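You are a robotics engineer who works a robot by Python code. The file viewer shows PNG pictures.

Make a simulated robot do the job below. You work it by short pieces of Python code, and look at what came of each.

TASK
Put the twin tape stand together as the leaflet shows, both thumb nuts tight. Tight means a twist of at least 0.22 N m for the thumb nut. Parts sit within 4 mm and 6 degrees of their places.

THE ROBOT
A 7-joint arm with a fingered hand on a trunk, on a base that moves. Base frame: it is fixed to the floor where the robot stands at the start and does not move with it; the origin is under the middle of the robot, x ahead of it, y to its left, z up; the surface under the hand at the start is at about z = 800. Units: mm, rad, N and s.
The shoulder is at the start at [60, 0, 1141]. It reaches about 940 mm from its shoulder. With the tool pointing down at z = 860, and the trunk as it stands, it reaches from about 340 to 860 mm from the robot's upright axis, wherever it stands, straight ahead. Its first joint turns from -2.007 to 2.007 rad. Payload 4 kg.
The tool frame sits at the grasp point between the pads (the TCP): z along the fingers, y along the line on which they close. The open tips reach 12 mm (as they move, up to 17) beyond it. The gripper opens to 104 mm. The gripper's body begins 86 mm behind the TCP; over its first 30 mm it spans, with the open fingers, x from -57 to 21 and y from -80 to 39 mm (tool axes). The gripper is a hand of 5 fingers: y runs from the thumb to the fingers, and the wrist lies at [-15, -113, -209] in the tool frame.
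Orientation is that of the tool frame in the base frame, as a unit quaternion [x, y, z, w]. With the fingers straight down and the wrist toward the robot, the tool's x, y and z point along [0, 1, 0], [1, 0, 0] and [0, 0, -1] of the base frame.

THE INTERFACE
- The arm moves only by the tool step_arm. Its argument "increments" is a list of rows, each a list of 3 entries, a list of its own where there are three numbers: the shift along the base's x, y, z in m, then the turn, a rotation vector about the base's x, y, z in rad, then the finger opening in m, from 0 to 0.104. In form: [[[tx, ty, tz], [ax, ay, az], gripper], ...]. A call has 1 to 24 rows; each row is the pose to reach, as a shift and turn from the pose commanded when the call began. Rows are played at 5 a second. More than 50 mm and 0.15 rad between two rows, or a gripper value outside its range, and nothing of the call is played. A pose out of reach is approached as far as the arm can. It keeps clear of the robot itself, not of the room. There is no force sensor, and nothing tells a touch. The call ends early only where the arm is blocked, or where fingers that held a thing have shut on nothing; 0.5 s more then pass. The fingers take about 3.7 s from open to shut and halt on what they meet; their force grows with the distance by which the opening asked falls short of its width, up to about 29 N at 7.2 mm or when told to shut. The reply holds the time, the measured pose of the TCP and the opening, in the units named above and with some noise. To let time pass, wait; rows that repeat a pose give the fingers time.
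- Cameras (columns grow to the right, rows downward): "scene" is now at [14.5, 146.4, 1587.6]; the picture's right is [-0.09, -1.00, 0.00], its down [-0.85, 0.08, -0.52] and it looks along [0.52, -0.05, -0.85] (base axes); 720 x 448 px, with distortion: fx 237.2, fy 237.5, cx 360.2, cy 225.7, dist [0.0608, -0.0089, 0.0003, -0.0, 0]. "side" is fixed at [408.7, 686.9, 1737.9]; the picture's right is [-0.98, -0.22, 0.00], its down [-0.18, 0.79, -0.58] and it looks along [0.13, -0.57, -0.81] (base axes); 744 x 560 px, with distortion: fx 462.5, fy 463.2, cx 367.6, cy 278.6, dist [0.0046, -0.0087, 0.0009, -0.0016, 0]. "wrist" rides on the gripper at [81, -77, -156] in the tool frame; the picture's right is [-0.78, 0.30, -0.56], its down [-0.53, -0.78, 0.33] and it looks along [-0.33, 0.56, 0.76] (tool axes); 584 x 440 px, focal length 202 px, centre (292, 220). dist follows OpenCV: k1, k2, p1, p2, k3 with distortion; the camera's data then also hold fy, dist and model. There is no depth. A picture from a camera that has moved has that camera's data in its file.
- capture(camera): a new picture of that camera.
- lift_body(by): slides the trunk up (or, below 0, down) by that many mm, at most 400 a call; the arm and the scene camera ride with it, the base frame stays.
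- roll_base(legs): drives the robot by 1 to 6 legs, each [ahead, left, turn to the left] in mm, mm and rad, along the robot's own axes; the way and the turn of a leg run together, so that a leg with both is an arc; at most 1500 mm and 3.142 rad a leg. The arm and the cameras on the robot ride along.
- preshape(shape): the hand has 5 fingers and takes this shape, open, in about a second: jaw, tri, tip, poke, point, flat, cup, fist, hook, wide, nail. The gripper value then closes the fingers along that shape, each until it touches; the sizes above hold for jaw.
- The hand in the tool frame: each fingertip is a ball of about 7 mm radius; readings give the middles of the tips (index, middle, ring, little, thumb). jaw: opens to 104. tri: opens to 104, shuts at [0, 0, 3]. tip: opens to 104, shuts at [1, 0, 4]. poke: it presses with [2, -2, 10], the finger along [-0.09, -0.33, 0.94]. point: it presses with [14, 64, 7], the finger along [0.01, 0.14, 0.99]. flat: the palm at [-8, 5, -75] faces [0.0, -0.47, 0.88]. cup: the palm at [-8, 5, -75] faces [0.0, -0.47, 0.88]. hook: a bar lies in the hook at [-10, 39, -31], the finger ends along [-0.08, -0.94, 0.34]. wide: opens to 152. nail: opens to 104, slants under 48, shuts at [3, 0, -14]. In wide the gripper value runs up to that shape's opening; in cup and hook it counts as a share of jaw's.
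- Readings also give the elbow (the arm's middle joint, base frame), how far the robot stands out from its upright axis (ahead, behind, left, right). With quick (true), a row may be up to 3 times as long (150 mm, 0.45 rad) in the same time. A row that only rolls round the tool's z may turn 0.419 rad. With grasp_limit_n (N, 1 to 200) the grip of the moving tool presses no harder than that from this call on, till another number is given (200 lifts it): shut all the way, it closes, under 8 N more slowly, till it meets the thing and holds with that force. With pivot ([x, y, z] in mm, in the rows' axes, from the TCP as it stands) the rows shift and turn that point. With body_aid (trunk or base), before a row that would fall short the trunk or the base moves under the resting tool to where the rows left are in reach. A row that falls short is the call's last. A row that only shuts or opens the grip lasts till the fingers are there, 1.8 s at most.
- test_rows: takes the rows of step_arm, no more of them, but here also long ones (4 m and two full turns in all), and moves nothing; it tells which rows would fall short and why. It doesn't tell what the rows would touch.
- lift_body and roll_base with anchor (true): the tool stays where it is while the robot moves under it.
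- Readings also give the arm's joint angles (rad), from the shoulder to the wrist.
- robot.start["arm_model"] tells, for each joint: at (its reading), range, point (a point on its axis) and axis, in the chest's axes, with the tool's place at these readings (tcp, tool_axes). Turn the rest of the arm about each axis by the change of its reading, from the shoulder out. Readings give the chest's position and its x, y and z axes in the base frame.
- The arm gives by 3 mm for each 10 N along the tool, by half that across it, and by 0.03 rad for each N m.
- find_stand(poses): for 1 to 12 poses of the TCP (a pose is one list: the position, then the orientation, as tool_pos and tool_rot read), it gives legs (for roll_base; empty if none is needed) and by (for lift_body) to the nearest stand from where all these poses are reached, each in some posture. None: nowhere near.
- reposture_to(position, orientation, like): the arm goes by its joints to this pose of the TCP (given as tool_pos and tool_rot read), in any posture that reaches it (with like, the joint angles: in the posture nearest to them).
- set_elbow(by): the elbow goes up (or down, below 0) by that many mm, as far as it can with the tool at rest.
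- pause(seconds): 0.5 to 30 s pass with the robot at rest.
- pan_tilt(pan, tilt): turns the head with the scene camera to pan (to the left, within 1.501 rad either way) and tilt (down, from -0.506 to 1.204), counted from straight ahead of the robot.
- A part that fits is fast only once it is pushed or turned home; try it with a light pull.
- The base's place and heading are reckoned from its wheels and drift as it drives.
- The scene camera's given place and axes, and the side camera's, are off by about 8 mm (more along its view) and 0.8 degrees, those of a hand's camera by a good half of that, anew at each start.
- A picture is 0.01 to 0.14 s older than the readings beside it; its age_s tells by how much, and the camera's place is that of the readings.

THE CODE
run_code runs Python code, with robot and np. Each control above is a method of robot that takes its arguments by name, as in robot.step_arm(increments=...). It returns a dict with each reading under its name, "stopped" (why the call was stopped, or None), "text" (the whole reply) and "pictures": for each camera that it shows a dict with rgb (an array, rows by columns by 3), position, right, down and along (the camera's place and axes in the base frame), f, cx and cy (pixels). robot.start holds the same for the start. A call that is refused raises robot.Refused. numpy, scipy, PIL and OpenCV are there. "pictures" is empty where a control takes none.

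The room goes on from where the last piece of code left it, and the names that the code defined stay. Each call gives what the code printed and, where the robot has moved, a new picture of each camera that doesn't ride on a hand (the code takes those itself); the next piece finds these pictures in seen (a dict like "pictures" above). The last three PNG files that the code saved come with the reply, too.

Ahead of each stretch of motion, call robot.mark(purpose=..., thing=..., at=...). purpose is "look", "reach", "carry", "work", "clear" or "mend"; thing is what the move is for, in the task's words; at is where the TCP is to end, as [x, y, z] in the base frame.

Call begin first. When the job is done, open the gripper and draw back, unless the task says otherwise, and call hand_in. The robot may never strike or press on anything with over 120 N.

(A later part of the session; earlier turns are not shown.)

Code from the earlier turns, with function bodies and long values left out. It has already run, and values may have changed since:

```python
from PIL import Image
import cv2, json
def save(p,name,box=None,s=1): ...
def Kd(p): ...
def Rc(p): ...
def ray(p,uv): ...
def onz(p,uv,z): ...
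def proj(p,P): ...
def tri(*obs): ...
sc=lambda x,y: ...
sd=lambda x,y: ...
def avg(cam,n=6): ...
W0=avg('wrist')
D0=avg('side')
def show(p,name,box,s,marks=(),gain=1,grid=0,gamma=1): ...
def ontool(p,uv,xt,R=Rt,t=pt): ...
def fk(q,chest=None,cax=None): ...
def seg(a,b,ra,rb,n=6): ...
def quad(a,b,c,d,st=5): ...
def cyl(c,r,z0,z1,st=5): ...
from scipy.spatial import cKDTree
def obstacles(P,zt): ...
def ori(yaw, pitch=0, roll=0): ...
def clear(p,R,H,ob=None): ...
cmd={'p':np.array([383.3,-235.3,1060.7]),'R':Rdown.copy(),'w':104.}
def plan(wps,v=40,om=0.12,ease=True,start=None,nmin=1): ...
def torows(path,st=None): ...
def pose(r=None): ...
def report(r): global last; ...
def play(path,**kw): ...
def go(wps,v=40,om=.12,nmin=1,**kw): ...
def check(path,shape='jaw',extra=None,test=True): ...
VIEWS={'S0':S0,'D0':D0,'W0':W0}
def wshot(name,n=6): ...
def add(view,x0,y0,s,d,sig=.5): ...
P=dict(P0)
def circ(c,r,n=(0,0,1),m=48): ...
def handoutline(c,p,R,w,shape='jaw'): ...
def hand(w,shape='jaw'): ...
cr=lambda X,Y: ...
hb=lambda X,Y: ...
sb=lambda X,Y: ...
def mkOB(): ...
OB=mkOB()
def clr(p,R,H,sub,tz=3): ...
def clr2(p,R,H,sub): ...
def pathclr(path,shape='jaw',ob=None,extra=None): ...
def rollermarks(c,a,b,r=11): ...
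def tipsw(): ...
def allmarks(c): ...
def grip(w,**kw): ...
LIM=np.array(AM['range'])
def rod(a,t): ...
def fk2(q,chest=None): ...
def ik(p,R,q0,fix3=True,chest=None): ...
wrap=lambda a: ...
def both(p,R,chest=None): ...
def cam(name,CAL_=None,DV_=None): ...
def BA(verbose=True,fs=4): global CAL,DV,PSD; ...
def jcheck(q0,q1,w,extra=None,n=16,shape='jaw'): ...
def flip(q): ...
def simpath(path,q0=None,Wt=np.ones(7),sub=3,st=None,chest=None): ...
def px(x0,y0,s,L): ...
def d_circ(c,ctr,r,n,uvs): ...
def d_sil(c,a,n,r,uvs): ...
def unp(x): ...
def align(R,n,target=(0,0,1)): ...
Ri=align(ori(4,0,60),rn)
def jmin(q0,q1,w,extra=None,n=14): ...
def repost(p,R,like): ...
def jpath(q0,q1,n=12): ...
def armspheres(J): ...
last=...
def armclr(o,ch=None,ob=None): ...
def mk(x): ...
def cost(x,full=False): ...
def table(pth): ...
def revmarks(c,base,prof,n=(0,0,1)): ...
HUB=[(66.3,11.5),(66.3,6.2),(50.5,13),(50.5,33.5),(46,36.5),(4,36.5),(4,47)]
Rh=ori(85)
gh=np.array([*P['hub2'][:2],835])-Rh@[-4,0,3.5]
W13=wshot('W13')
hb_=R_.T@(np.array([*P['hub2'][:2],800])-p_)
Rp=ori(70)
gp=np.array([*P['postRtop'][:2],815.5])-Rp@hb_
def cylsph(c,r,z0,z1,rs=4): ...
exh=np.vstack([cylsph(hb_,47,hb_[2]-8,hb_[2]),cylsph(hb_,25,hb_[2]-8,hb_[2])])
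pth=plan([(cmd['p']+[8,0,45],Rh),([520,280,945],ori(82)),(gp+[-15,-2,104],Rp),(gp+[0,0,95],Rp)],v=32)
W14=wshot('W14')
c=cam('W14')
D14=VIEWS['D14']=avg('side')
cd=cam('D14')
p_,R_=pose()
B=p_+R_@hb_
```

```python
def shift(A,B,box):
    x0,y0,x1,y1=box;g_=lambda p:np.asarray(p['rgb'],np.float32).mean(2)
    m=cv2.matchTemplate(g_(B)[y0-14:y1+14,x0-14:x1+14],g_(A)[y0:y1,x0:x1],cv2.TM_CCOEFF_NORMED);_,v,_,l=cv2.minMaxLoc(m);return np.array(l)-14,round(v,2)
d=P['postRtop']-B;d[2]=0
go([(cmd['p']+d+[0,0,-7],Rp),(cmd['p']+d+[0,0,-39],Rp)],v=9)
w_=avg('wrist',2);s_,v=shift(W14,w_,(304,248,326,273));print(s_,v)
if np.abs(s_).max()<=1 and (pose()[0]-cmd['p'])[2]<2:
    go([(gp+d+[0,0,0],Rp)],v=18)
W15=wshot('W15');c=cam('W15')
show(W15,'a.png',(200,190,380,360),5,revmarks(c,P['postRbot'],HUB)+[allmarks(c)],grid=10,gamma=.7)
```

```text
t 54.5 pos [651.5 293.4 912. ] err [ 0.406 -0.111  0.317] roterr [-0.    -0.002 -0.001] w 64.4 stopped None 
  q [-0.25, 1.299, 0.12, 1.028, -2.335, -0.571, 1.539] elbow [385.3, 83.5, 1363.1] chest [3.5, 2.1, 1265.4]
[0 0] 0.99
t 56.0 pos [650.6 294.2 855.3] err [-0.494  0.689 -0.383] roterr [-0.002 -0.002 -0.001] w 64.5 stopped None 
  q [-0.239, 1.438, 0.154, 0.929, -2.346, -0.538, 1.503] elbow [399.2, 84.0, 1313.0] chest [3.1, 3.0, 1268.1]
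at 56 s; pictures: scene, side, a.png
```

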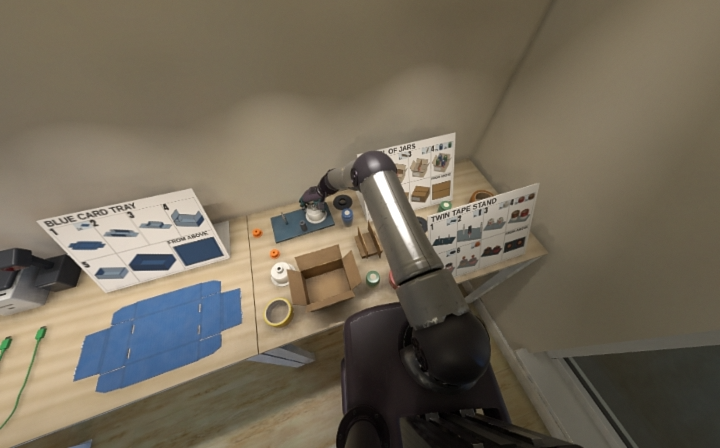

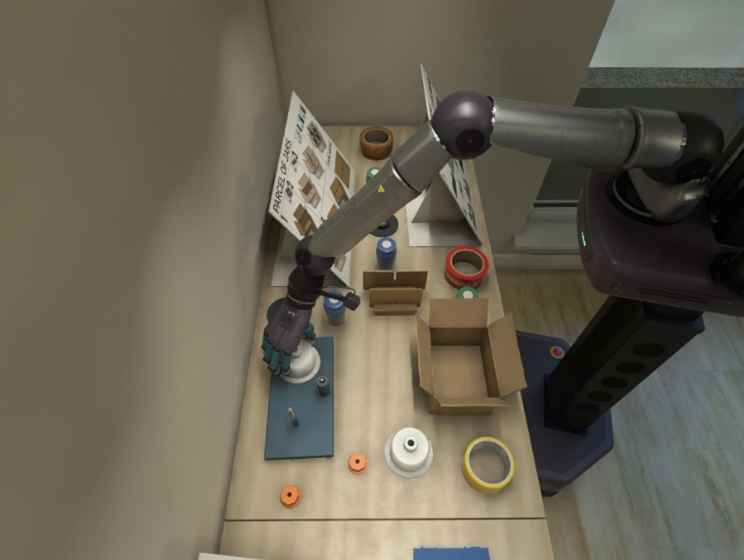

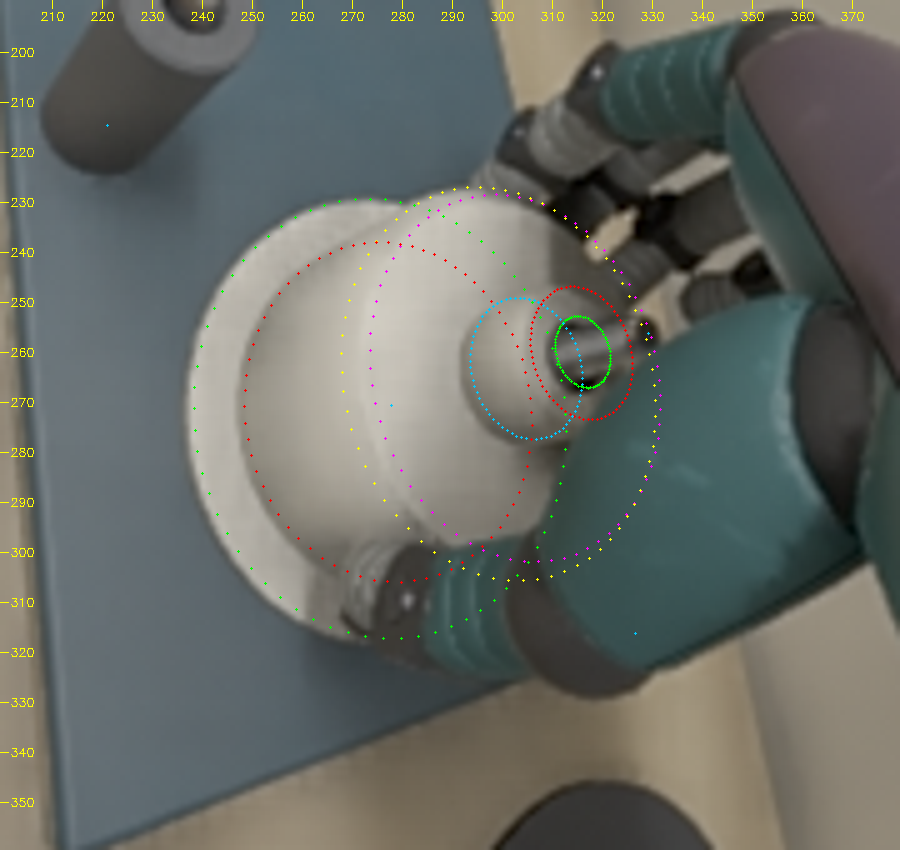

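```python
def safe(pth,extra=None,skip=(),hmin=10,amin=25,shape='jaw',wmin=0,test=False):
    ob={k:v for k,v in OB.items() if k not in skip};o=simpath(pth);a=armclr(o,ob=ob)
    h=min(clr2(p,R,hand(max(w_,wmin),shape) if extra is None else np.vstack([hand(max(w_,wmin),shape),extra]),ob) for p,R,w_ in pth)
    m=min(np.min(np.minimum(q-LIM[:,0],LIM[:,1]-q)) for q,_ in o);e=max(x[1] for x in o)
    print(len(pth),'rows arm',a,'hand',h,'limit',round(m,2),'err',round(e,3),'q',o[-1][0].round(2),'elbow',fk2(o[-1][0])[2][3].round())
    return a[0]>amin and h[0]>hmin and m>.03 and e<.003
def hubob(c,z): return cKDTree(np.vstack([cyl(c,36.5,z,z+50),cyl(c,13,z+50,z+66),cyl(c,47,z,z+4)]))
OB['hubR']=hubob(P['postRtop'],815.5)
robot.mark(purpose='clear',thing='right hub',at=(cmd['p']+[0,0,60]).round().tolist())
grip(88)
Rh=ori(108);gh=np.array([*P['hub1'][:2],836.5])-Rh@[-4,0,3.5]
pth=plan([(cmd['p']+[0,0,45],Rp,88),([610,325,945],ori(78),88),([470,425,945],ori(98),88),(gh+[12,10,75],Rh,88),(gh+[0,0,36],Rh,88)],v=40)
if safe(pth,skip=('hubR',)):
    robot.mark(purpose='reach',thing='left hub',at=gh.round().tolist())
    play(pth)
    W16=wshot('W16');c=cam('W16');D16=VIEWS['D16']=avg('side');cd=cam('D16')
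    show(W16,'a.png',(0,0,584,440),2,revmarks(c,[*P['hub1'][:2],800],HUB)+[allmarks(c)],grid=20,gamma=.7)
    show(D16,'b.png',(255,320,345,470),7,revmarks(cd,P['postRbot'],HUB)+[allmarks(cd)],grid=10,gamma=.9)
```

```text
t 56.9 pos [651.  293.8 855.6] err [-0.094  0.289 -0.083] roterr [-0.002 -0.002 -0.001] w 89.3 stopped None 
  q [-0.239, 1.438, 0.154, 0.929, -2.346, -0.536, 1.503] elbow [399.2, 84.0, 1313.0] chest [3.1, 2.8, 1268.1]
  tips [[6.6, 51.3, 3.7], [-10.9, 50.9, 3.7], [-28.1, 50.0, -0.5], [-42.9, 51.0, -16.1], [0.1, -53.3, 3.1]]
12 rows arm (98.6, 'fflap') hand (15.0, 'hub1') limit 0.42 err 0.0 q [-0.42  1.25  0.4   1.46 -2.44 -0.39  1.14] elbow [ 366.  138. 1377.]
t 59.9 pos [387.  419.7 877. ] err [ 0.288 -1.062  1.   ] roterr [-0.003  0.004 -0.003] w 89.2 stopped None 
  q [-0.431, 1.241, 0.382, 1.459, -2.416, -0.407, 1.129] elbow [360.1, 141.2, 1378.6] chest [2.6, 3.0, 1266.3]
at 60 s; pictures: scene, side, a.png, b.png
```

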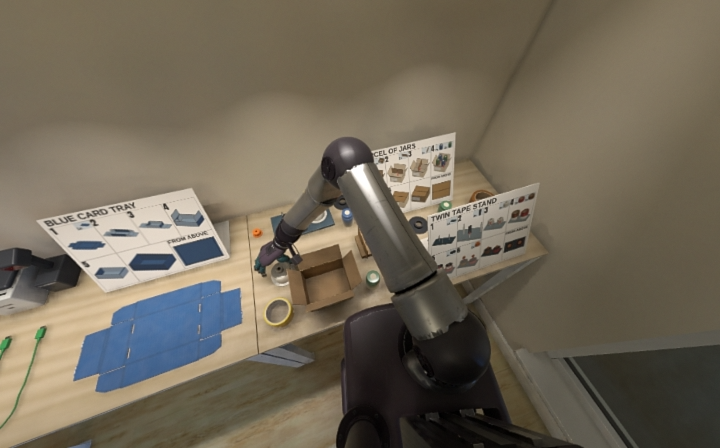

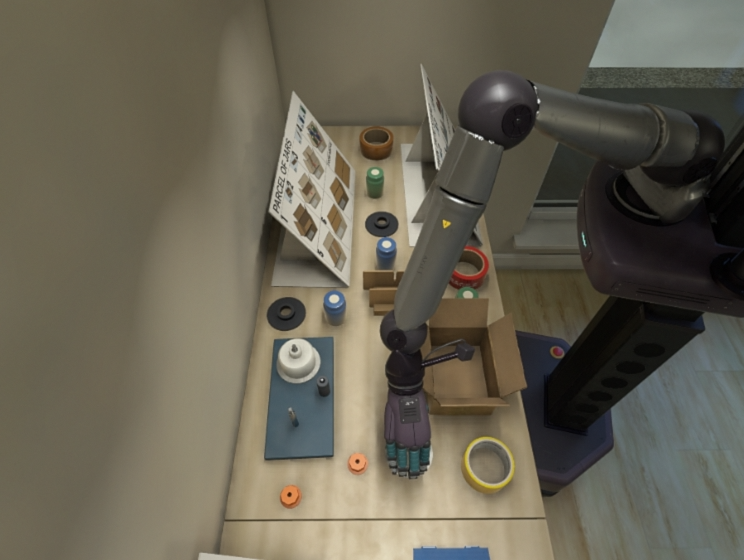

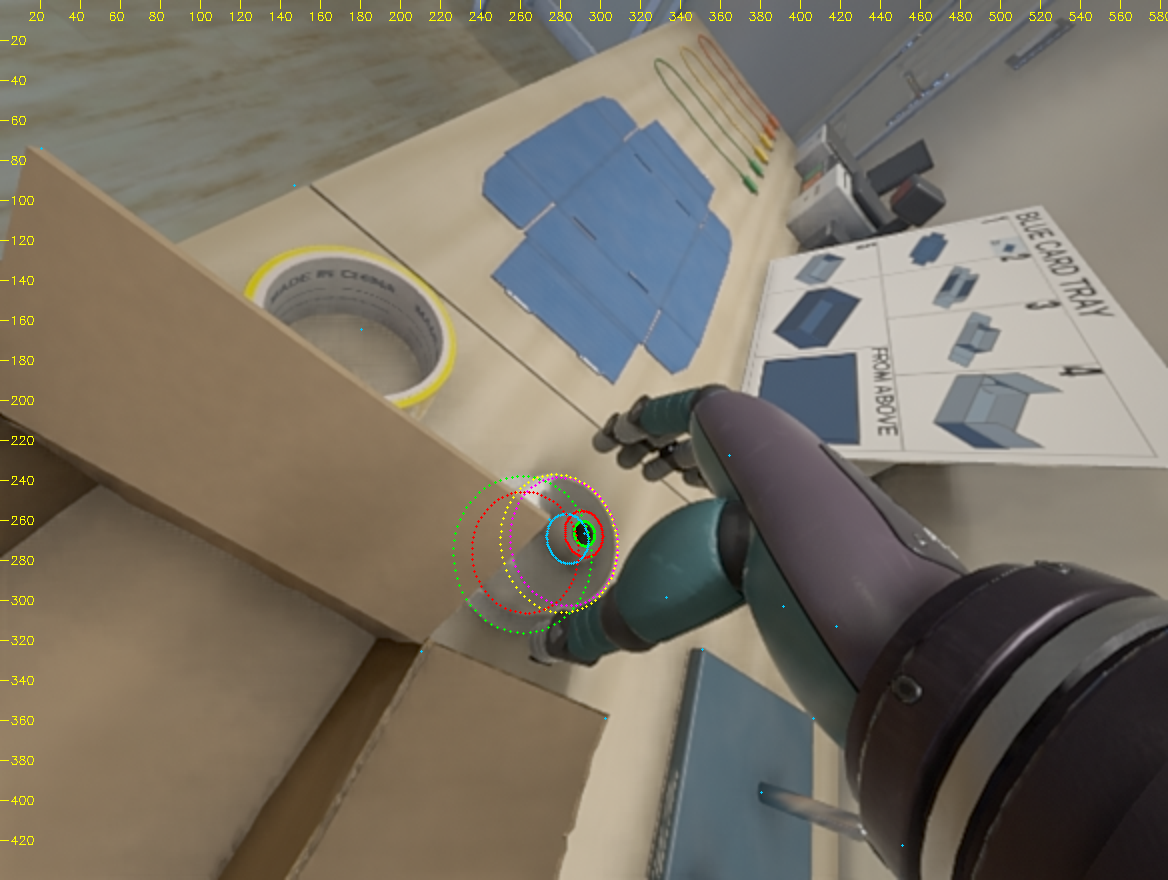

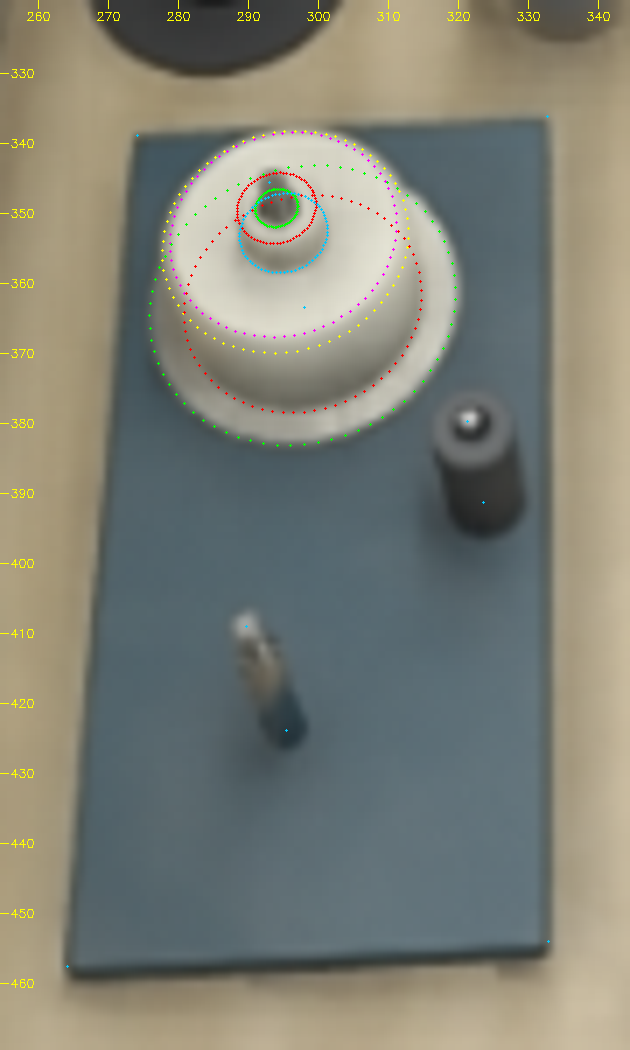

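```python
go([(gh+[-.3,1,0],Rh,88)],v=18)
grip(60,grasp_limit_n=16)
p_,R_=pose();hb_=R_.T@(np.array([*P['hub1'][:2],800])-p_);print(hb_)
Rp=ori(76);gp=np.array([*P['postLtop'][:2],815.5])-Rp@hb_
OB.pop('hub1')
pth=plan([(cmd['p']+[14,8,42],Rh),([460,430,945],ori(100)),(gp+[-15,0,104],Rp),(gp+[0,-1,95],Rp)],v=34)
safe(pth+[(gp,Rp,72)],wmin=68)
if safe(pth,extra=exh,wmin=68):
    robot.mark(purpose='carry',thing='left hub onto the left post',at=gp.round().tolist())
    play(pth)
    W17=wshot('W17');c=cam('W17');D17=VIEWS['D17']=avg('side');cd=cam('D17')
    p_,R_=pose();B=p_+R_@hb_;print(B,P['postLtop'],last['fingertips'])
    show(W17,'a.png',(200,190,380,360),5,revmarks(c,B,HUB,-R_[:,2])+[allmarks(c)],grid=10,gamma=.7)
    show(D17,'b.png',(250,360,330,440),10,revmarks(cd,B,HUB,-R_[:,2])+[allmarks(cd)],grid=10,gamma=.9)
```

```text
t 61.2 pos [386.3 421.6 840.8] err [-0.112 -0.162  0.8  ] roterr [-0.003  0.004 -0.005] w 89.2 stopped None 
  q [-0.442, 1.332, 0.377, 1.4, -2.382, -0.391, 1.07] elbow [368.2, 144.4, 1350.6] chest [2.6, 3.1, 1266.0]
t 62.6 pos [386.2 421.6 840.7] err [-0.212 -0.162  0.7  ] roterr [-0.003  0.004 -0.005] w 67.0 stopped None 
  q [-0.44, 1.332, 0.377, 1.4, -2.381, -0.391, 1.068] elbow [368.2, 144.4, 1350.6] chest [2.7, 3.1, 1266.0]
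  tips [[6.2, 39.4, 4.4], [-11.1, 41.0, 4.8], [-27.5, 35.8, 0.4], [-42.1, 36.9, -11.5], [0.9, -41.6, 2.5]]
[-4.406 -0.879 40.683]
11 rows arm (80.8, 'fflap') hand (21.2, 'pin') limit 0.47 err 0.001 q [-0.49  1.52  0.06  0.73 -2.34 -0.59  1.68] elbow [ 370.  168. 1285.]
10 rows arm (80.8, 'fflap') hand (16.9, 'postLtop') limit 0.47 err 0.001 q [-0.5   1.29  0.03  0.9  -2.36 -0.63  1.75] elbow [ 357.  164. 1364.]
t 65.2 pos [617.8 421.5 949.4] err [ 1.6   -0.01  -1.783] roterr [-0.002  0.002 -0.   ] w 66.7 stopped None 
  q [-0.513, 1.29, -0.002, 0.895, -2.325, -0.648, 1.737] elbow [352.6, 165.4, 1364.7] chest [1.8, 1.9, 1266.6]
[621.771 419.509 908.712] [620.263 420.591 898.231] [[6.2, 39.4, 4.4], [-11.1, 41.0, 4.8], [-27.5, 35.8, 0.4], [-42.1, 36.9, -11.5], [0.6, -41.8, 3.4]]
at 65 s; pictures: scene, side, a.png, b.png
```

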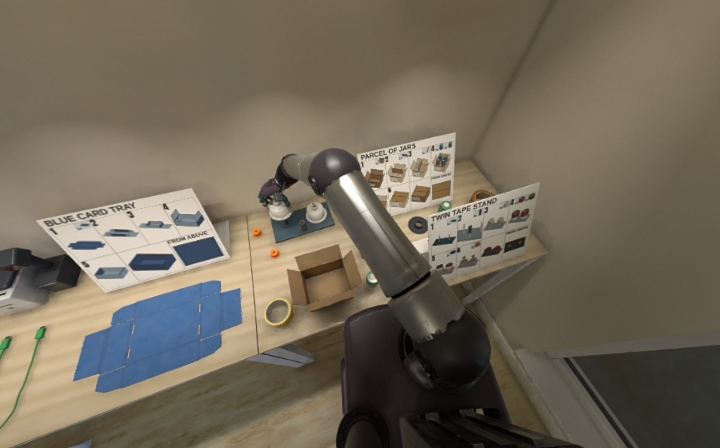

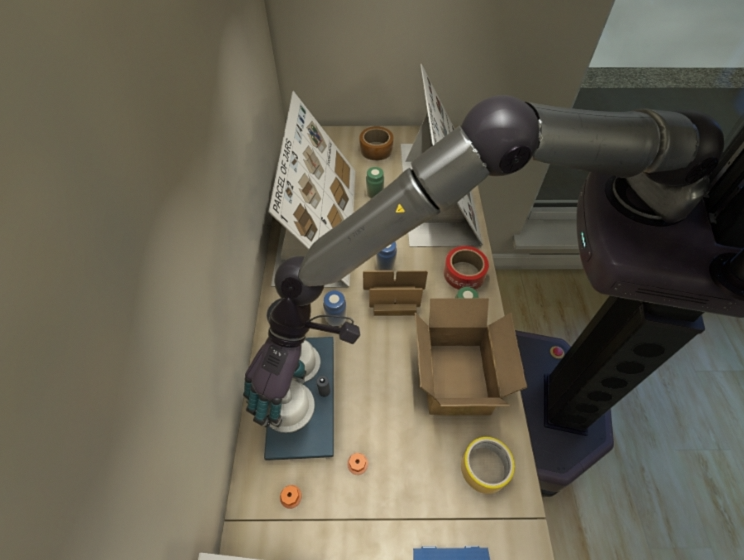

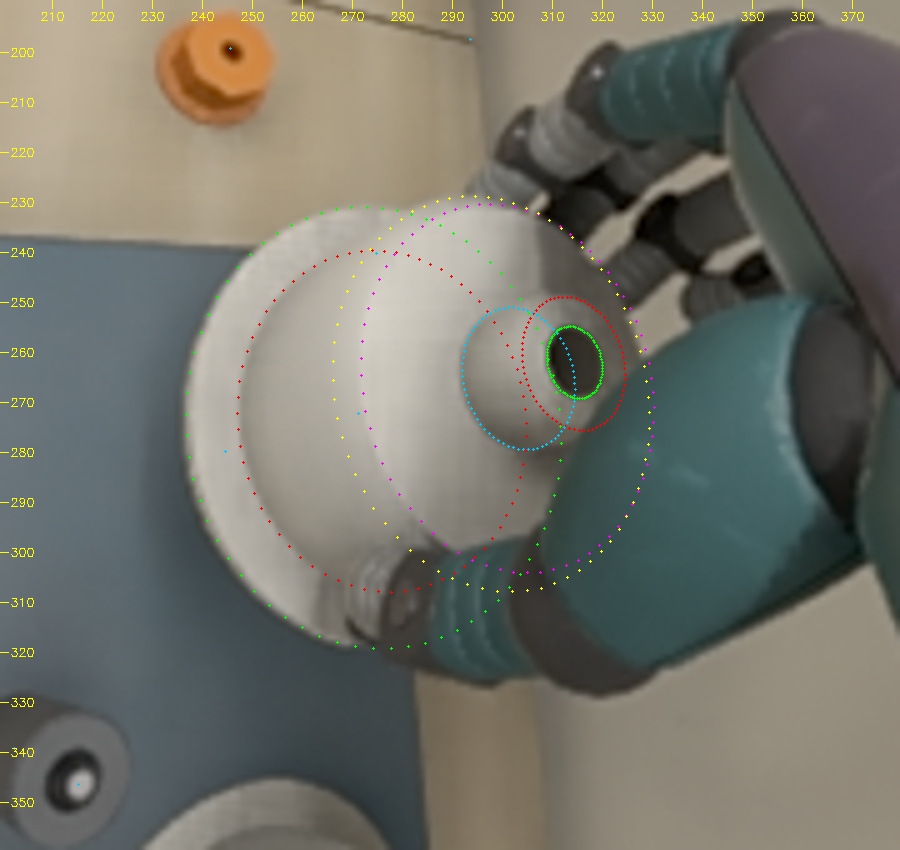

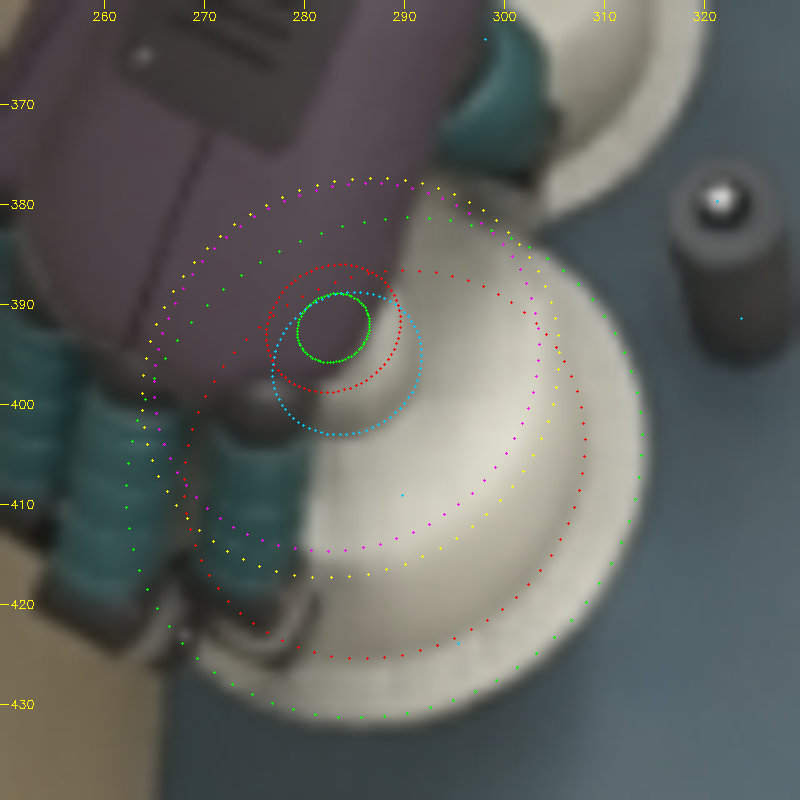

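```python
d=np.array([-1.0,.6,0])
go([(cmd['p']+d+[0,0,-7],Rp),(cmd['p']+d+[0,0,-39],Rp)],v=9)
w_=avg('wrist',2);s_,v=shift(W17,w_,(304,248,326,273));print(s_,v)
if np.abs(s_).max()<=1 and (pose()[0]-cmd['p'])[2]<2:
    go([([*cmd['p'][:2],gp[2]-.5],Rp)],v=18)
    w_=avg('wrist',2);s_,v=shift(W17,w_,(236,235,275,290));print(s_,v)
    if np.abs(s_).max()<=2:
        robot.mark(purpose='clear',thing='left hub',at=(cmd['p']+[0,0,60]).round().tolist())
        grip(88)
W18=wshot('W18');c=cam('W18');D18=VIEWS['D18']=avg('side');S18=VIEWS['S18']=avg('scene')
show(W18,'a.png',(200,190,380,360),5,revmarks(c,P['postLbot'],HUB)+[allmarks(c)],grid=10,gamma=.7)
ROLL=[(48,38),(48,41),(48,51),(0,38),(0,51)]
cd=cam('D0');P['brown']=onz(cd,(376.1,136.6),848);print(P['brown'])
ims=[show(cd,None,(350,115,410,175),8,revmarks(cd,[*P['brown'][:2],800],ROLL),grid=10,gamma=.8),show(cd,None,(435,235,495,295),8,revmarks(cd,[*P['red'][:2],800],ROLL),grid=10,gamma=.8)]
Image.fromarray(np.hstack(ims)).save('b.png')
show(W0,'c.png',(0,200,200,330),6,revmarks(cam('W0'),[*P['red'][:2],800],ROLL),grid=10,gamma=.7)
```

```text
t 66.7 pos [615.7 423.5 912.4] err [0.5   1.39  0.217] roterr [ 0.     0.002 -0.   ] w 67.7 stopped None 
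  q [-0.503, 1.374, 0.031, 0.85, -2.328, -0.609, 1.707] elbow [363.1, 166.1, 1336.7] chest [1.7, 1.9, 1266.8]
[0 0] 0.99
t 68.3 pos [615.1 423.  856.6] err [-0.1    0.89   0.917] roterr [-0.002  0.    -0.   ] w 66.9 stopped None 
  q [-0.497, 1.51, 0.049, 0.744, -2.325, -0.585, 1.676] elbow [367.4, 163.9, 1285.3] chest [1.8, 1.7, 1266.6]
[0 0] 0.93
t 69.4 pos [615.5 422.6 854.9] err [ 0.3    0.49  -0.783] roterr [ 0.  0. -0.] w 89.2 stopped None 
  q [-0.497, 1.513, 0.051, 0.74, -2.325, -0.585, 1.676] elbow [366.9, 167.0, 1288.0] chest [1.6, 1.8, 1266.5]
  tips [[6.3, 50.9, 3.7], [-10.8, 50.7, 4.5], [-28.3, 50.9, -0.7], [-43.1, 50.1, -16.4], [0.8, -52.1, 2.5]]
[ 643.509 -464.255  848.   ]
at 69 s; pictures: scene, side, a.png, b.png, c.png
```

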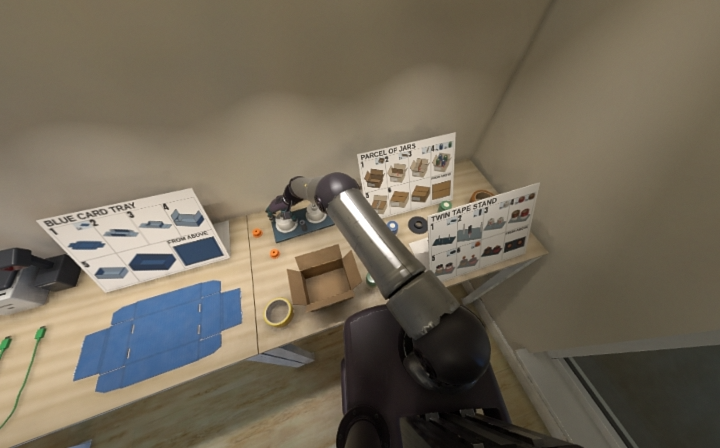

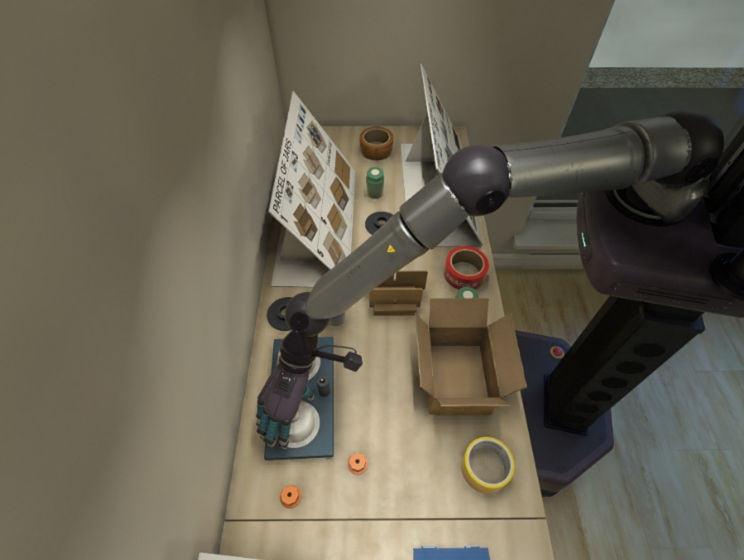

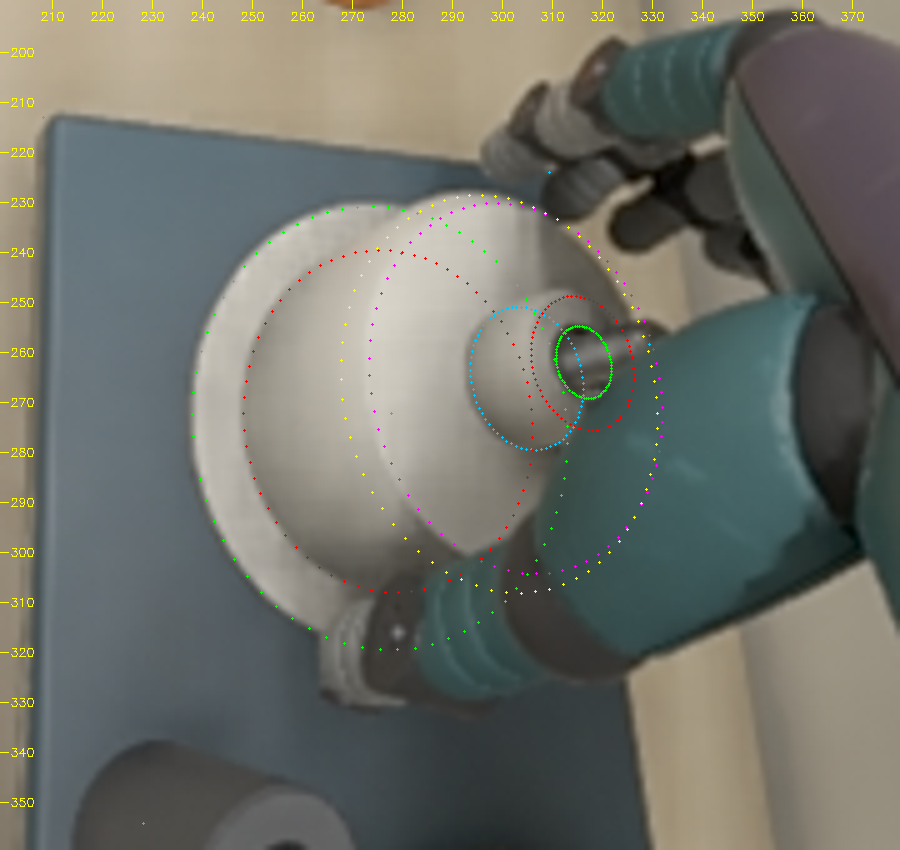

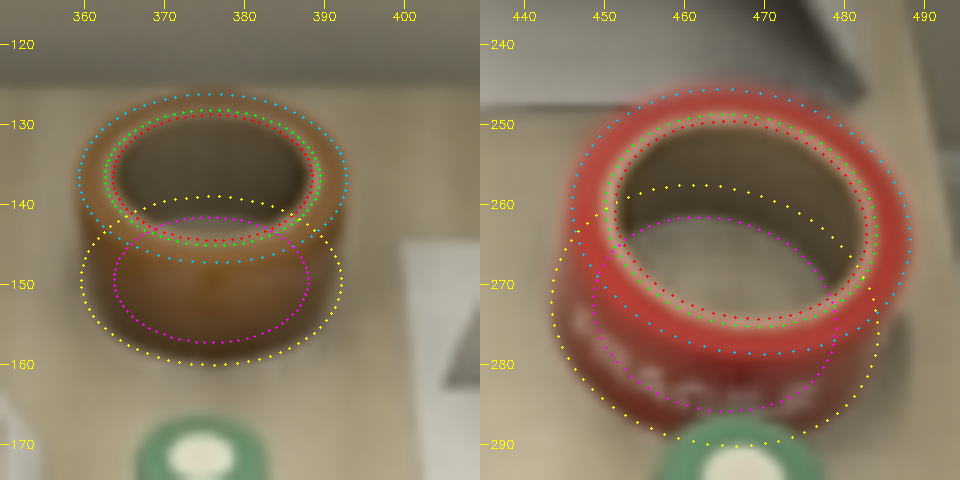

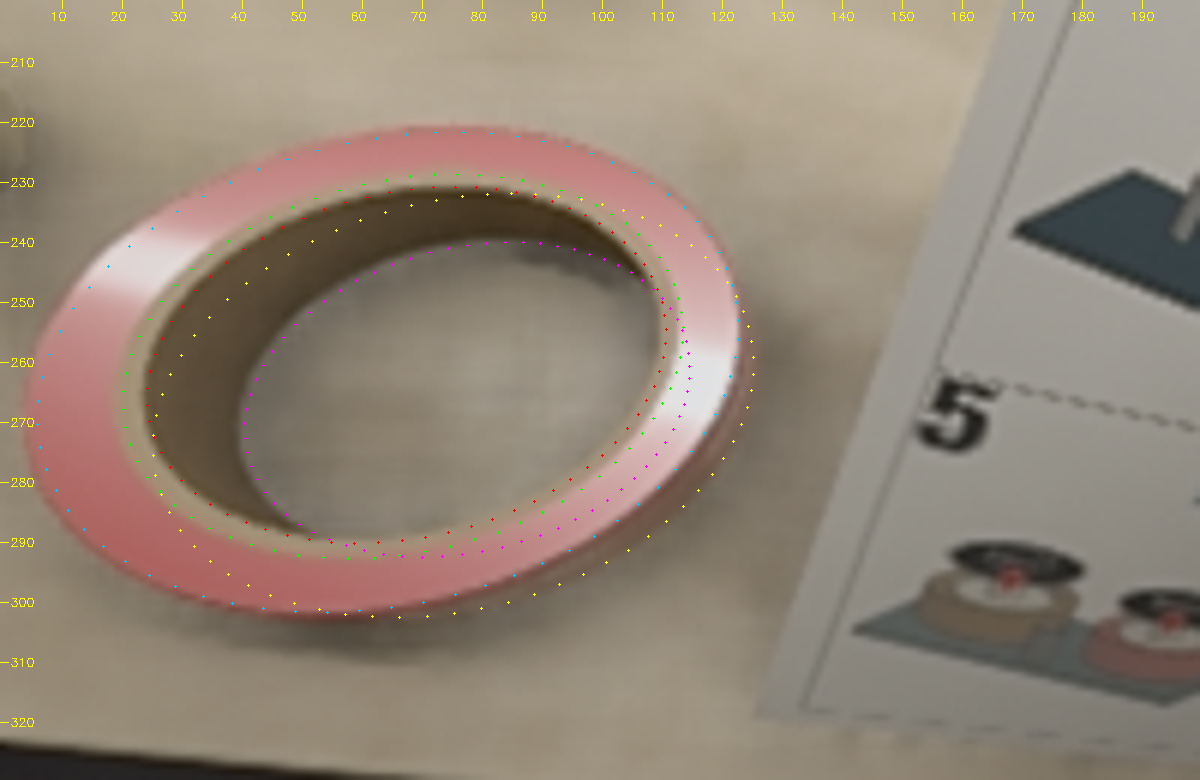

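```python
OB['hubL']=hubob(P['postLtop'],815.5)
cd=cam('D18');cs=cam('S18')
P['jarG2']=onz(cd,(374.6,171.7),879.2);OB['jarG2']=cKDTree(cyl(P['jarG2'],24,800,880));print(P['jarG2'])
tTR=onz(cd,(420.8,63.3),1065.5);tTL=P['twinTL']+[1,-6,0];tBL=np.array([284,-146,802.]);print(tTR,tTL,P['twinBL'],onz(cd,(482.3,244.5),801))
dt=tTR-tTL;dt[2]=0
sup=[]
for f_ in(.2,.8):
    a_=tBL+dt*f_;t_=a_+(tTL-tBL)*.75;b_=a_+np.array([.975,.22,0])*190;sup.append(quad(a_,b_,t_,t_,6))
OB['twin']=cKDTree(np.vstack([quad(tTL,tTL+dt,tBL+dt,tBL,6)]+sup))
show(D18,'a.png',(250,50,500,300),4,[proj(cd,OB['twin'].data[::7]),proj(cd,OB['parcel'].data[::5])])
_hand=hand
def hand(w,shape='jaw'):
    if w<=104: return _hand(w,shape)
    H=_hand(104,shape);m=(H[:,2]>-80);H[m,1]+=np.sign(H[m,1])*(w-104)/2*np.clip((H[m,2]+85)/85,0,1);return H
def pose_info(p,R,w,skip=()):
    ob={k:v for k,v in OB.items() if k not in skip};a,b,e=both(p,R);return clr2(p,R,hand(w),ob),armclr([(a,0)],ob=ob),a,b,e
for n,yws in(('red',range(-120,61,15)),('brown',range(-100,-50,8))):
    for yw in yws: R=ori(yw);print(n,yw,*pose_info(np.array([*P[n][:2],832])-R@[-4,0,3.5],R,120,('red',)))
for n in('postRtop','postLtop'):
    for yw in range(-50,91,20): R=ori(yw);print(n,yw,*pose_info(np.array([*P[n][:2],851])-R@[-4,0,3.5],R,116,('hub'+n[4],n)))
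for n,yws in(('disc2',range(-110,-50,10)),('disc1',range(-50,81,15))):
    for yw in yws: R=ori(yw);print(n,yw,*pose_info(np.array([*P[n][:2],812])-R@[-3,0,3.5],R,56))
```

```text
[ 607.65  -273.177  879.2  ]
[ 533.505 -515.454 1065.5  ] [ 434.191 -103.773 1065.67 ] [ 286.634 -135.168  808.483] [ 288.726 -144.581  801.   ]
red -120 (29.6, 'twin') (83.4, 'rflap') [-0.2   1.2   0.    1.96 -0.87  0.63 -3.12] [ 2.27 -0.63  0.02] 0.0
red -105 (24.3, 'twin') (75.9, 'rflap') [-0.25  1.2   0.    2.03 -1.18  0.61 -3.  ] [ 1.96 -0.61  0.14] 0.0
red -90 (19.4, 'twin') (73.3, 'rflap') [-0.28  1.21  0.    2.11 -1.54  0.62 -2.84] [ 1.6  -0.62  0.3 ] 0.0
red -75 (9.8, 'twin') (72.8, 'rflap') [-0.28  1.24  0.    2.18 -1.9   0.69 -2.7 ] [ 1.24 -0.69  0.44] 0.0
red -60 (8.8, 'twin') (83.6, 'rflap') [-0.25  1.27  0.    2.25 -2.22  0.82 -2.64] [ 0.92 -0.82  0.5 ] 0.0
red -45 (19.9, 'twin') (99.6, 'rflap') [-0.18  1.31  0.    2.3  -2.51  0.98 -2.68] [ 0.64 -0.98  0.46] 0.0
red -30 (28.2, 'twin') (inf, 'rflap') [-0.04  1.34  0.    2.33 -2.78  1.13 -2.84] [ 0.36 -1.13  0.31] 0.0
red -15 (33.9, 'twin') (inf, 'rflap') [ 0.14  1.36  0.    2.35 -3.07  1.21 -3.07] [ 0.08 -1.21  0.07] 0.0
red 0 (38.5, 'twin') (inf, 'rflap') [0.33 1.35 0.   2.34 2.93 1.17 2.96] [-0.21 -1.17 -0.18] 0.0
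red 15 (43.5, 'twin') (inf, 'rflap') [0.47 1.31 0.   2.3  2.66 1.04 2.78] [-0.49 -1.04 -0.36] 0.0
red 30 (40.1, 'div') (inf, 'rflap') [0.55 1.27 0.   2.25 2.39 0.88 2.7 ] [-0.76 -0.88 -0.44] 0.0
red 45 (34.9, 'div') (103.2, 'twin') [0.59 1.24 0.   2.19 2.09 0.75 2.72] [-1.05 -0.75 -0.42] 0.0
red 60 (26.2, 'div') (84.6, 'twin') [0.59 1.22 0.   2.12 1.76 0.66 2.83] [-1.38 -0.66 -0.31] 0.0
brown -100 (54.5, 'parcel') (11.5, 'twin') [ 0.54  1.75  0.    0.27 -0.72  0.97  1.57] [ 2.42 -0.97 -1.57] 0.049
brown -92 (53.8, 'parcel') (3.6, 'twin') [ 0.55  1.78  0.    0.22 -0.7   0.91  1.43] [ 2.44 -0.91 -1.72] 0.024
brown -84 (53.4, 'parcel') (-10.2, 'twin') [ 0.56  1.84  0.    0.12 -0.67  0.87  1.26] [ 2.48 -0.87 -1.88] 0.0
brown -76 (58.5, 'parcel') (2.3, 'twin') [ 0.58  1.72  0.    0.36 -0.7   0.68  1.21] [ 2.44 -0.68 -1.93] 0.0
brown -68 (51.9, 'twin') (-1.0, 'twin') [ 0.6   1.67  0.    0.47 -0.69  0.55  1.1 ] [ 2.45 -0.55 -2.04] 0.0
brown -60 (37.3, 'twin') (-9.1, 'twin') [ 0.63  1.64  0.    0.54 -0.62  0.44  0.92] [ 2.52 -0.44 -2.22] 0.0
brown -52 (23.8, 'twin') (-15.5, 'twin') [ 0.65  1.62  0.    0.58 -0.46  0.35  0.65] [ 2.68 -0.35 -2.5 ] 0.0
postRtop -50 (13.7, 'pin') (inf, 'rflap') [-0.63  1.57  0.    0.63 -0.77  1.04  1.93] [ 2.37 -1.04 -1.21] 0.0
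postRtop -30 (2.1, 'pin') (inf, 'rflap') [-0.6   1.45  0.    0.9  -0.95  0.73  1.84] [ 2.19 -0.73 -1.3 ] 0.0
postRtop -10 (15.6, 'pin') (inf, 'rflap') [-0.56  1.38  0.    1.07 -1.18  0.45  1.77] [ 1.96 -0.45 -1.38] 0.0
postRtop 10 (21.3, 'wall') (inf, 'rflap') [-0.49  1.35  0.    1.15 -1.47  0.19  1.72] [ 1.68 -0.19 -1.42] 0.0
postRtop 30 (11.8, 'wall') (inf, 'rflap') [-0.42  1.35  0.    1.16  1.63  0.06 -1.71] [-1.51 -0.06  1.43] 0.0
postRtop 50 (11.8, 'wall') (inf, 'rflap') [-0.36  1.38  0.    1.08  1.24  0.32 -1.65] [-1.9  -0.32  1.49] 0.0
postRtop 70 (21.8, 'wall') (96.1, 'parcel') [-0.31  1.44  0.    0.91  1.    0.6  -1.71] [-2.14 -0.6   1.43] 0.0
postRtop 90 (22.3, 'hubL') (68.8, 'wall') [-0.29  1.56  0.    0.65  0.82  0.91 -1.8 ] [-2.32 -0.91  1.35] 0.0
postLtop -50 (9.5, 'hubR') (inf, 'rflap') [-0.81  1.81  0.    0.09 -0.65  1.36  1.86] [ 2.5  -1.36 -1.29] 0.053
postLtop -30 (15.4, 'hubR') (inf, 'rflap') [-0.8   1.65  0.    0.45 -0.76  1.01  1.72] [ 2.38 -1.01 -1.42] 0.0
postLtop -10 (25.4, 'plate') (inf, 'rflap') [-0.76  1.51  0.    0.76 -0.9   0.67  1.61] [ 2.24 -0.67 -1.53] 0.0
postLtop 10 (25.8, 'plate') (inf, 'rflap') [-0.71  1.44  0.    0.92 -1.    0.37  1.41] [ 2.14 -0.37 -1.73] 0.0
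postLtop 30 (21.4, 'wall') (inf, 'rflap') [-0.65  1.42  0.    0.97 -0.6   0.13  0.69] [ 2.54 -0.13 -2.45] 0.0
postLtop 50 (12.1, 'pin') (inf, 'rflap') [-0.58  1.44  0.    0.93  0.87  0.23 -1.09] [-2.28 -0.23  2.05] 0.0
postLtop 70 (1.2, 'pin') (inf, 'rflap') [-0.53  1.5   0.    0.79  0.91  0.51 -1.43] [-2.24 -0.51  1.72] 0.0
postLtop 90 (15.7, 'pin') (76.4, 'wall') [-0.49  1.62  0.    0.5   0.79  0.85 -1.57] [-2.35 -0.85  1.57] 0.0
disc2 -110 (24.2, 'twin') (75.5, 'twin') [ 0.09  1.42  0.    1.17 -0.81  0.93  2.45] [ 2.33 -0.93 -0.69] 0.0
disc2 -100 (27.5, 'twin') (71.1, 'twin') [ 0.09  1.38  0.    1.26 -0.95  0.83  2.44] [ 2.19 -0.83 -0.71] 0.0
disc2 -90 (33.9, 'twin') (61.2, 'twin') [ 0.09  1.36  0.    1.34 -1.12  0.73  2.45] [ 2.03 -0.73 -0.7 ] 0.0
disc2 -80 (42.1, 'twin') (47.1, 'twin') [ 0.1   1.34  0.    1.42 -1.32  0.64  2.48] [ 1.83 -0.64 -0.66] 0.0
disc2 -70 (42.0, 'jarG2') (34.6, 'twin') [ 0.12  1.32  0.    1.48 -1.55  0.57  2.55] [ 1.59 -0.57 -0.59] 0.0
disc2 -60 (40.9, 'jarG2') (20.2, 'twin') [ 0.15  1.3   0.    1.54 -1.83  0.51  2.65] [ 1.31 -0.51 -0.49] 0.0
disc1 -50 (-2.0, 'wall') (77.0, 'wall') [-0.4   1.68  0.    0.51 -0.81  0.92  1.78] [ 2.33 -0.92 -1.37] 0.0
disc1 -35 (10.8, 'wall') (98.4, 'wall') [-0.38  1.58  0.    0.73 -0.95  0.67  1.71] [ 2.19 -0.67 -1.43] 0.0
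disc1 -20 (6.3, 'wall') (101.5, 'jarB1') [-0.34  1.53  0.    0.87 -1.09  0.45  1.63] [ 2.05 -0.45 -1.51] 0.0
disc1 -5 (1.6, 'wall') (82.8, 'parcel') [-0.29  1.5   0.    0.94 -1.2   0.24  1.5 ] [ 1.94 -0.24 -1.64] 0.0
disc1 10 (-1.2, 'wall') (63.9, 'parcel') [-0.24  1.49  0.    0.96 -0.75  0.06  0.8 ] [ 2.39 -0.06 -2.34] 0.0
disc1 25 (-4.1, 'wall') (44.5, 'parcel') [-0.19  1.5   0.    0.93  1.09  0.17 -1.29] [-2.05 -0.17  1.86] 0.0
disc1 40 (-5.2, 'wall') (24.9, 'parcel') [-0.15  1.54  0.    0.84  1.05  0.37 -1.48] [-2.09 -0.37  1.66] 0.0
disc1 55 (-19.5, 'parcel') (7.1, 'parcel') [-0.11  1.6   0.    0.69  0.93  0.6  -1.57] [-2.21 -0.6   1.57] 0.0
disc1 70 (-34.3, 'parcel') (-15.4, 'parcel') [-0.09  1.72  0.    0.44  0.8   0.86 -1.63] [-2.34 -0.86  1.51] 0.0
at 69 s; pictures: a.png
```

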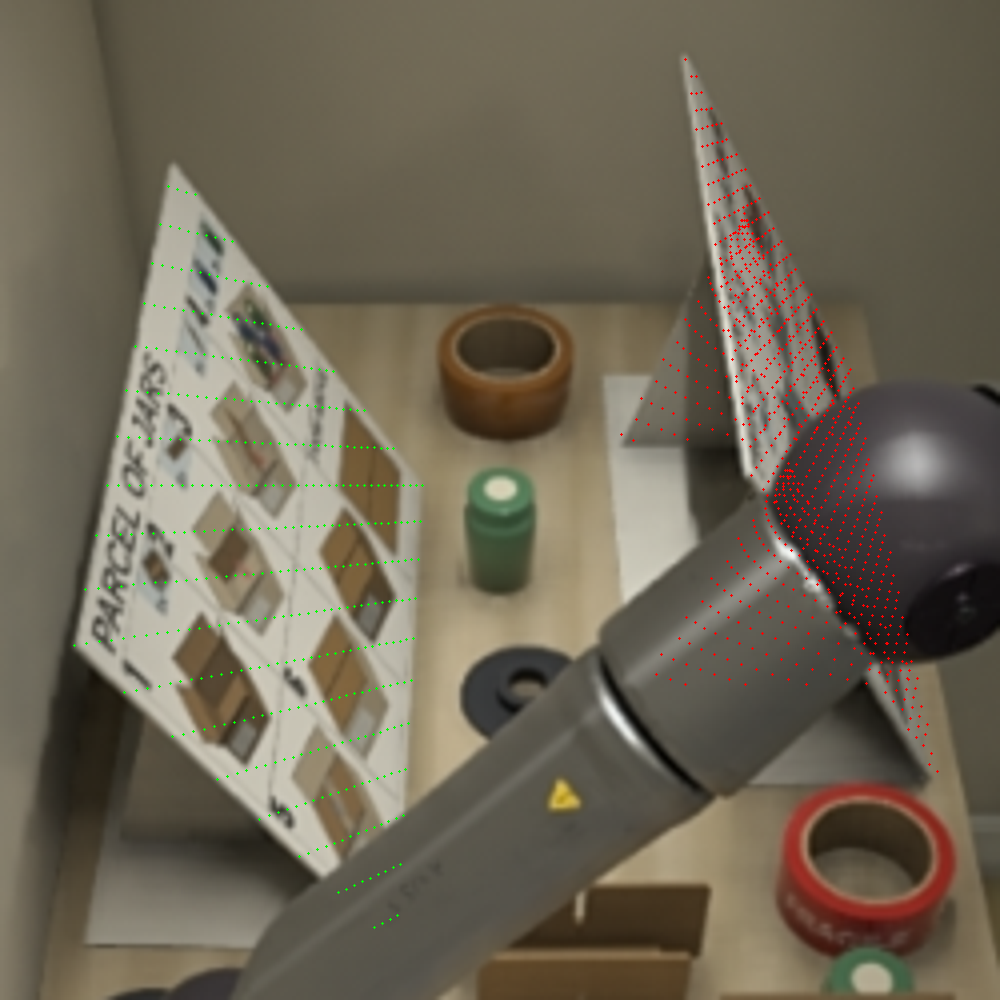

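```python
P['red']=np.array([327,-38.8,848]);Rr=ori(45);gr=np.array([*P['red'][:2],830])-Rr@[-4,0,3.5]
pth=plan([(cmd['p']+[0,0,50],Rp,92),([560,330,975],ori(70),104),([440,130,1000],ori(58),104),(gr+[25,35,125],Rr,104),(gr+[0,0,65],Rr,104)],v=42)
print(safe(pth,skip=('hubL',)));table(pth+[(gr,Rr,122)]);print(clr2(pth[-1][0],Rr,hand(165),OB))
print(robot.test_rows(increments=torows(pth+[(gr,Rr,104)]))['text'])
```

```text
18 rows arm (inf, 'rflap') hand (15.0, 'pin') limit 0.27 err 0.001 q [ 1.43  1.34  0.74  2.31 -2.56  0.2   0.67] elbow [ 108. -335. 1348.]
True
[615. 422. 875.] [-0.5   1.47  0.04  0.77 -2.33 -0.59  1.69] [ 367.  168. 1302.] (inf, 'rflap') (9.3, 'hubL')
[614. 421. 915.] [-0.5   1.37  0.03  0.86 -2.33 -0.6   1.71] [ 361.  166. 1338.] (inf, 'rflap') (36.1, 'pin')
[600. 397. 943.] [-0.46  1.23  0.07  1.06 -2.3  -0.54  1.66] [ 356.  149. 1383.] (inf, 'rflap') (36.6, 'postLtop')
[582. 367. 961.] [-0.4   1.12  0.12  1.24 -2.27 -0.47  1.58] [ 351.  125. 1418.] (inf, 'rflap') (48.7, 'postLtop')
[563. 335. 974.] [-0.32  1.03  0.17  1.41 -2.23 -0.41  1.49] [ 346.   96. 1446.] (inf, 'rflap') (71.0, 'postLtop')
[543. 302. 981.] [-0.22  0.96  0.25  1.56 -2.18 -0.34  1.39] [ 341.   65. 1467.] (inf, 'rflap') (97.9, 'pin')
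[524. 268. 988.] [-0.1   0.91  0.33  1.69 -2.12 -0.27  1.29] [ 335.   29. 1482.] (inf, 'rflap') (76.4, 'fflap')
[504. 234. 993.] [ 0.05  0.87  0.43  1.82 -2.07 -0.21  1.18] [ 328.  -11. 1492.] (inf, 'rflap') (59.7, 'fflap')
[484. 201. 997.] [ 0.22  0.85  0.55  1.93 -2.03 -0.14  1.06] [ 318.  -55. 1497.] (inf, 'rflap') (63.2, 'fflap')
[463. 167. 999.] [ 0.41  0.86  0.68  2.03 -2.02 -0.07  0.96] [ 304. -103. 1495.] (inf, 'rflap') (63.7, 'rflap')
[ 442.  133. 1000.] [ 0.6   0.89  0.79  2.13 -2.04  0.    0.9 ] [ 285. -151. 1488.] (inf, 'rflap') (57.9, 'fflap')
[420. 100. 998.] [ 0.79  0.94  0.89  2.21 -2.1   0.09  0.87] [ 259. -200. 1474.] (inf, 'rflap') (59.0, 'fflap')
[398.  68. 991.] [ 0.97  1.    0.94  2.29 -2.18  0.15  0.85] [ 228. -241. 1456.] (inf, 'rflap') (54.2, 'rflap')
[376.  37. 980.] [ 1.12  1.07  0.94  2.34 -2.27  0.19  0.83] [ 193. -274. 1436.] (inf, 'rflap') (65.0, 'rflap')
[355.   8. 964.] [ 1.27  1.14  0.91  2.38 -2.36  0.22  0.8 ] [ 155. -301. 1414.] (inf, 'rflap') (73.1, 'div')
[338. -17. 940.] [ 1.37  1.21  0.84  2.37 -2.45  0.21  0.74] [ 127. -319. 1390.] (inf, 'rflap') (56.5, 'div')
[328. -30. 913.] [ 1.41  1.3   0.77  2.34 -2.52  0.21  0.69] [ 114. -331. 1362.] (inf, 'rflap') (48.6, 'div')
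[324. -36. 898.] [ 1.43  1.34  0.74  2.31 -2.56  0.2   0.67] [ 108. -335. 1348.] (inf, 'rflap') (37.8, 'red')
[324. -36. 834.] [ 1.44  1.56  0.66  2.18 -2.67  0.25  0.61] [ 105. -345. 1272.] (100.9, 'twin') (-0.3, 'red')
(21.1, 'div')
every row is in reach
fingertips at the last pose, as now bent (base frame): [[356.0, 4.0, 829.0], [368.0, -8.0, 829.0], [380.0, -20.0, 833.0], [390.0, -31.0, 849.0], [287.0, -72.0, 831.0]]
at 69 s; pictures: scene, side
```

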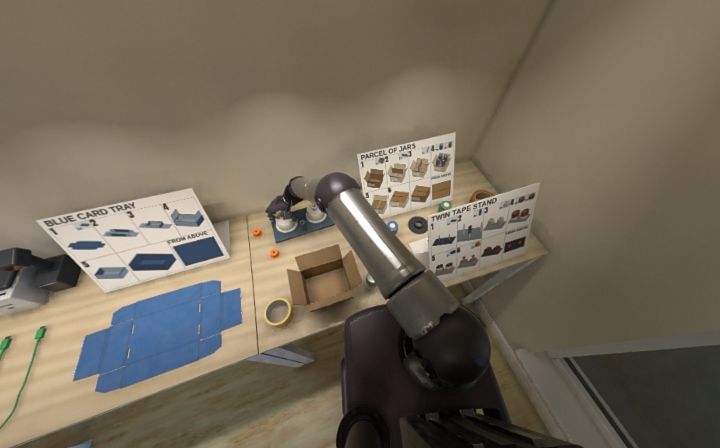

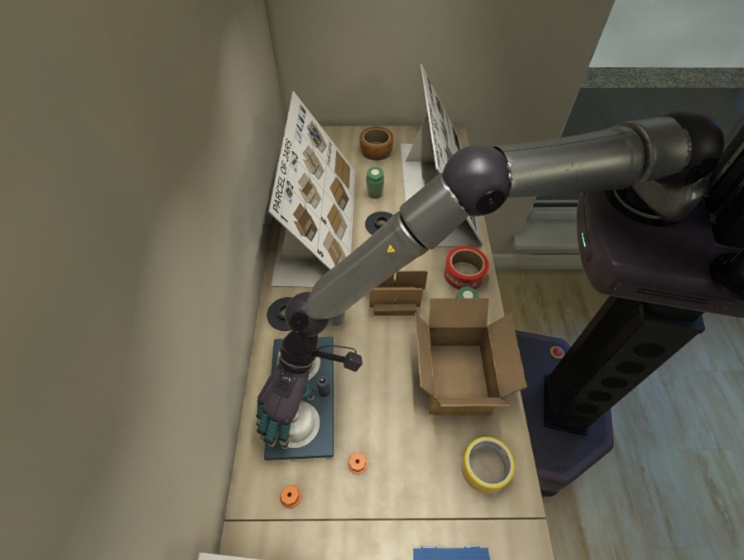

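```python
a=show(D0,None,(545,190,735,365),4,grid=10,gamma=.5);b=show(D18,None,(554,140,744,315),4,grid=10,gamma=.5)
Image.fromarray(np.hstack([a,b])).save('a.png')
def led(p,box):
    x0,y0,x1,y1=box;g_=np.asarray(p['rgb'])[y0:y1,x0:x1];m=np.clip(g_[...,1]-g_[...,0]-15,0,None);Y,X=np.mgrid[y0:y1,x0:x1];return (X*m).sum()/m.sum(),(Y*m).sum()/m.sum()
u0=led(D0,(553,270,568,292));u1=led(D18,(577,228,592,250));c0=cam('D0');c1=dict(c0);c1['position']=c0['position']-[1.5,2,125.2]
print(u0,u1,tri((c0,u0),(c1,u1),(cam('W0'),(103.5,390))))
for uv in((575,318),(690,335),(578,333),(700,350)): 
    o,v=ray(c0,uv);print(uv,onz(c0,uv,1040),o+v*(150-o[1])/v[1])
```

```text
(np.float64(560.0282755874154), np.float64(279.763042612505)) (np.float64(583.4315156719622), np.float64(240.76771146414774)) (array([  99.638, -153.194,  721.354]), [39.7, 50.8, 86.4])
(575, 318) [ 148.611  201.955 1040.   ] [120.73  150.    965.786]
(690, 335) [ -42.347  193.834 1040.   ] [-82.368 150.    978.412]
(578, 333) [ 144.758  231.632 1040.   ] [ 97.425 150.    915.84 ]
(700, 350) [ -53.63   220.421 1040.   ] [-123.261  150.     935.449]
at 69 s; pictures: a.png
```

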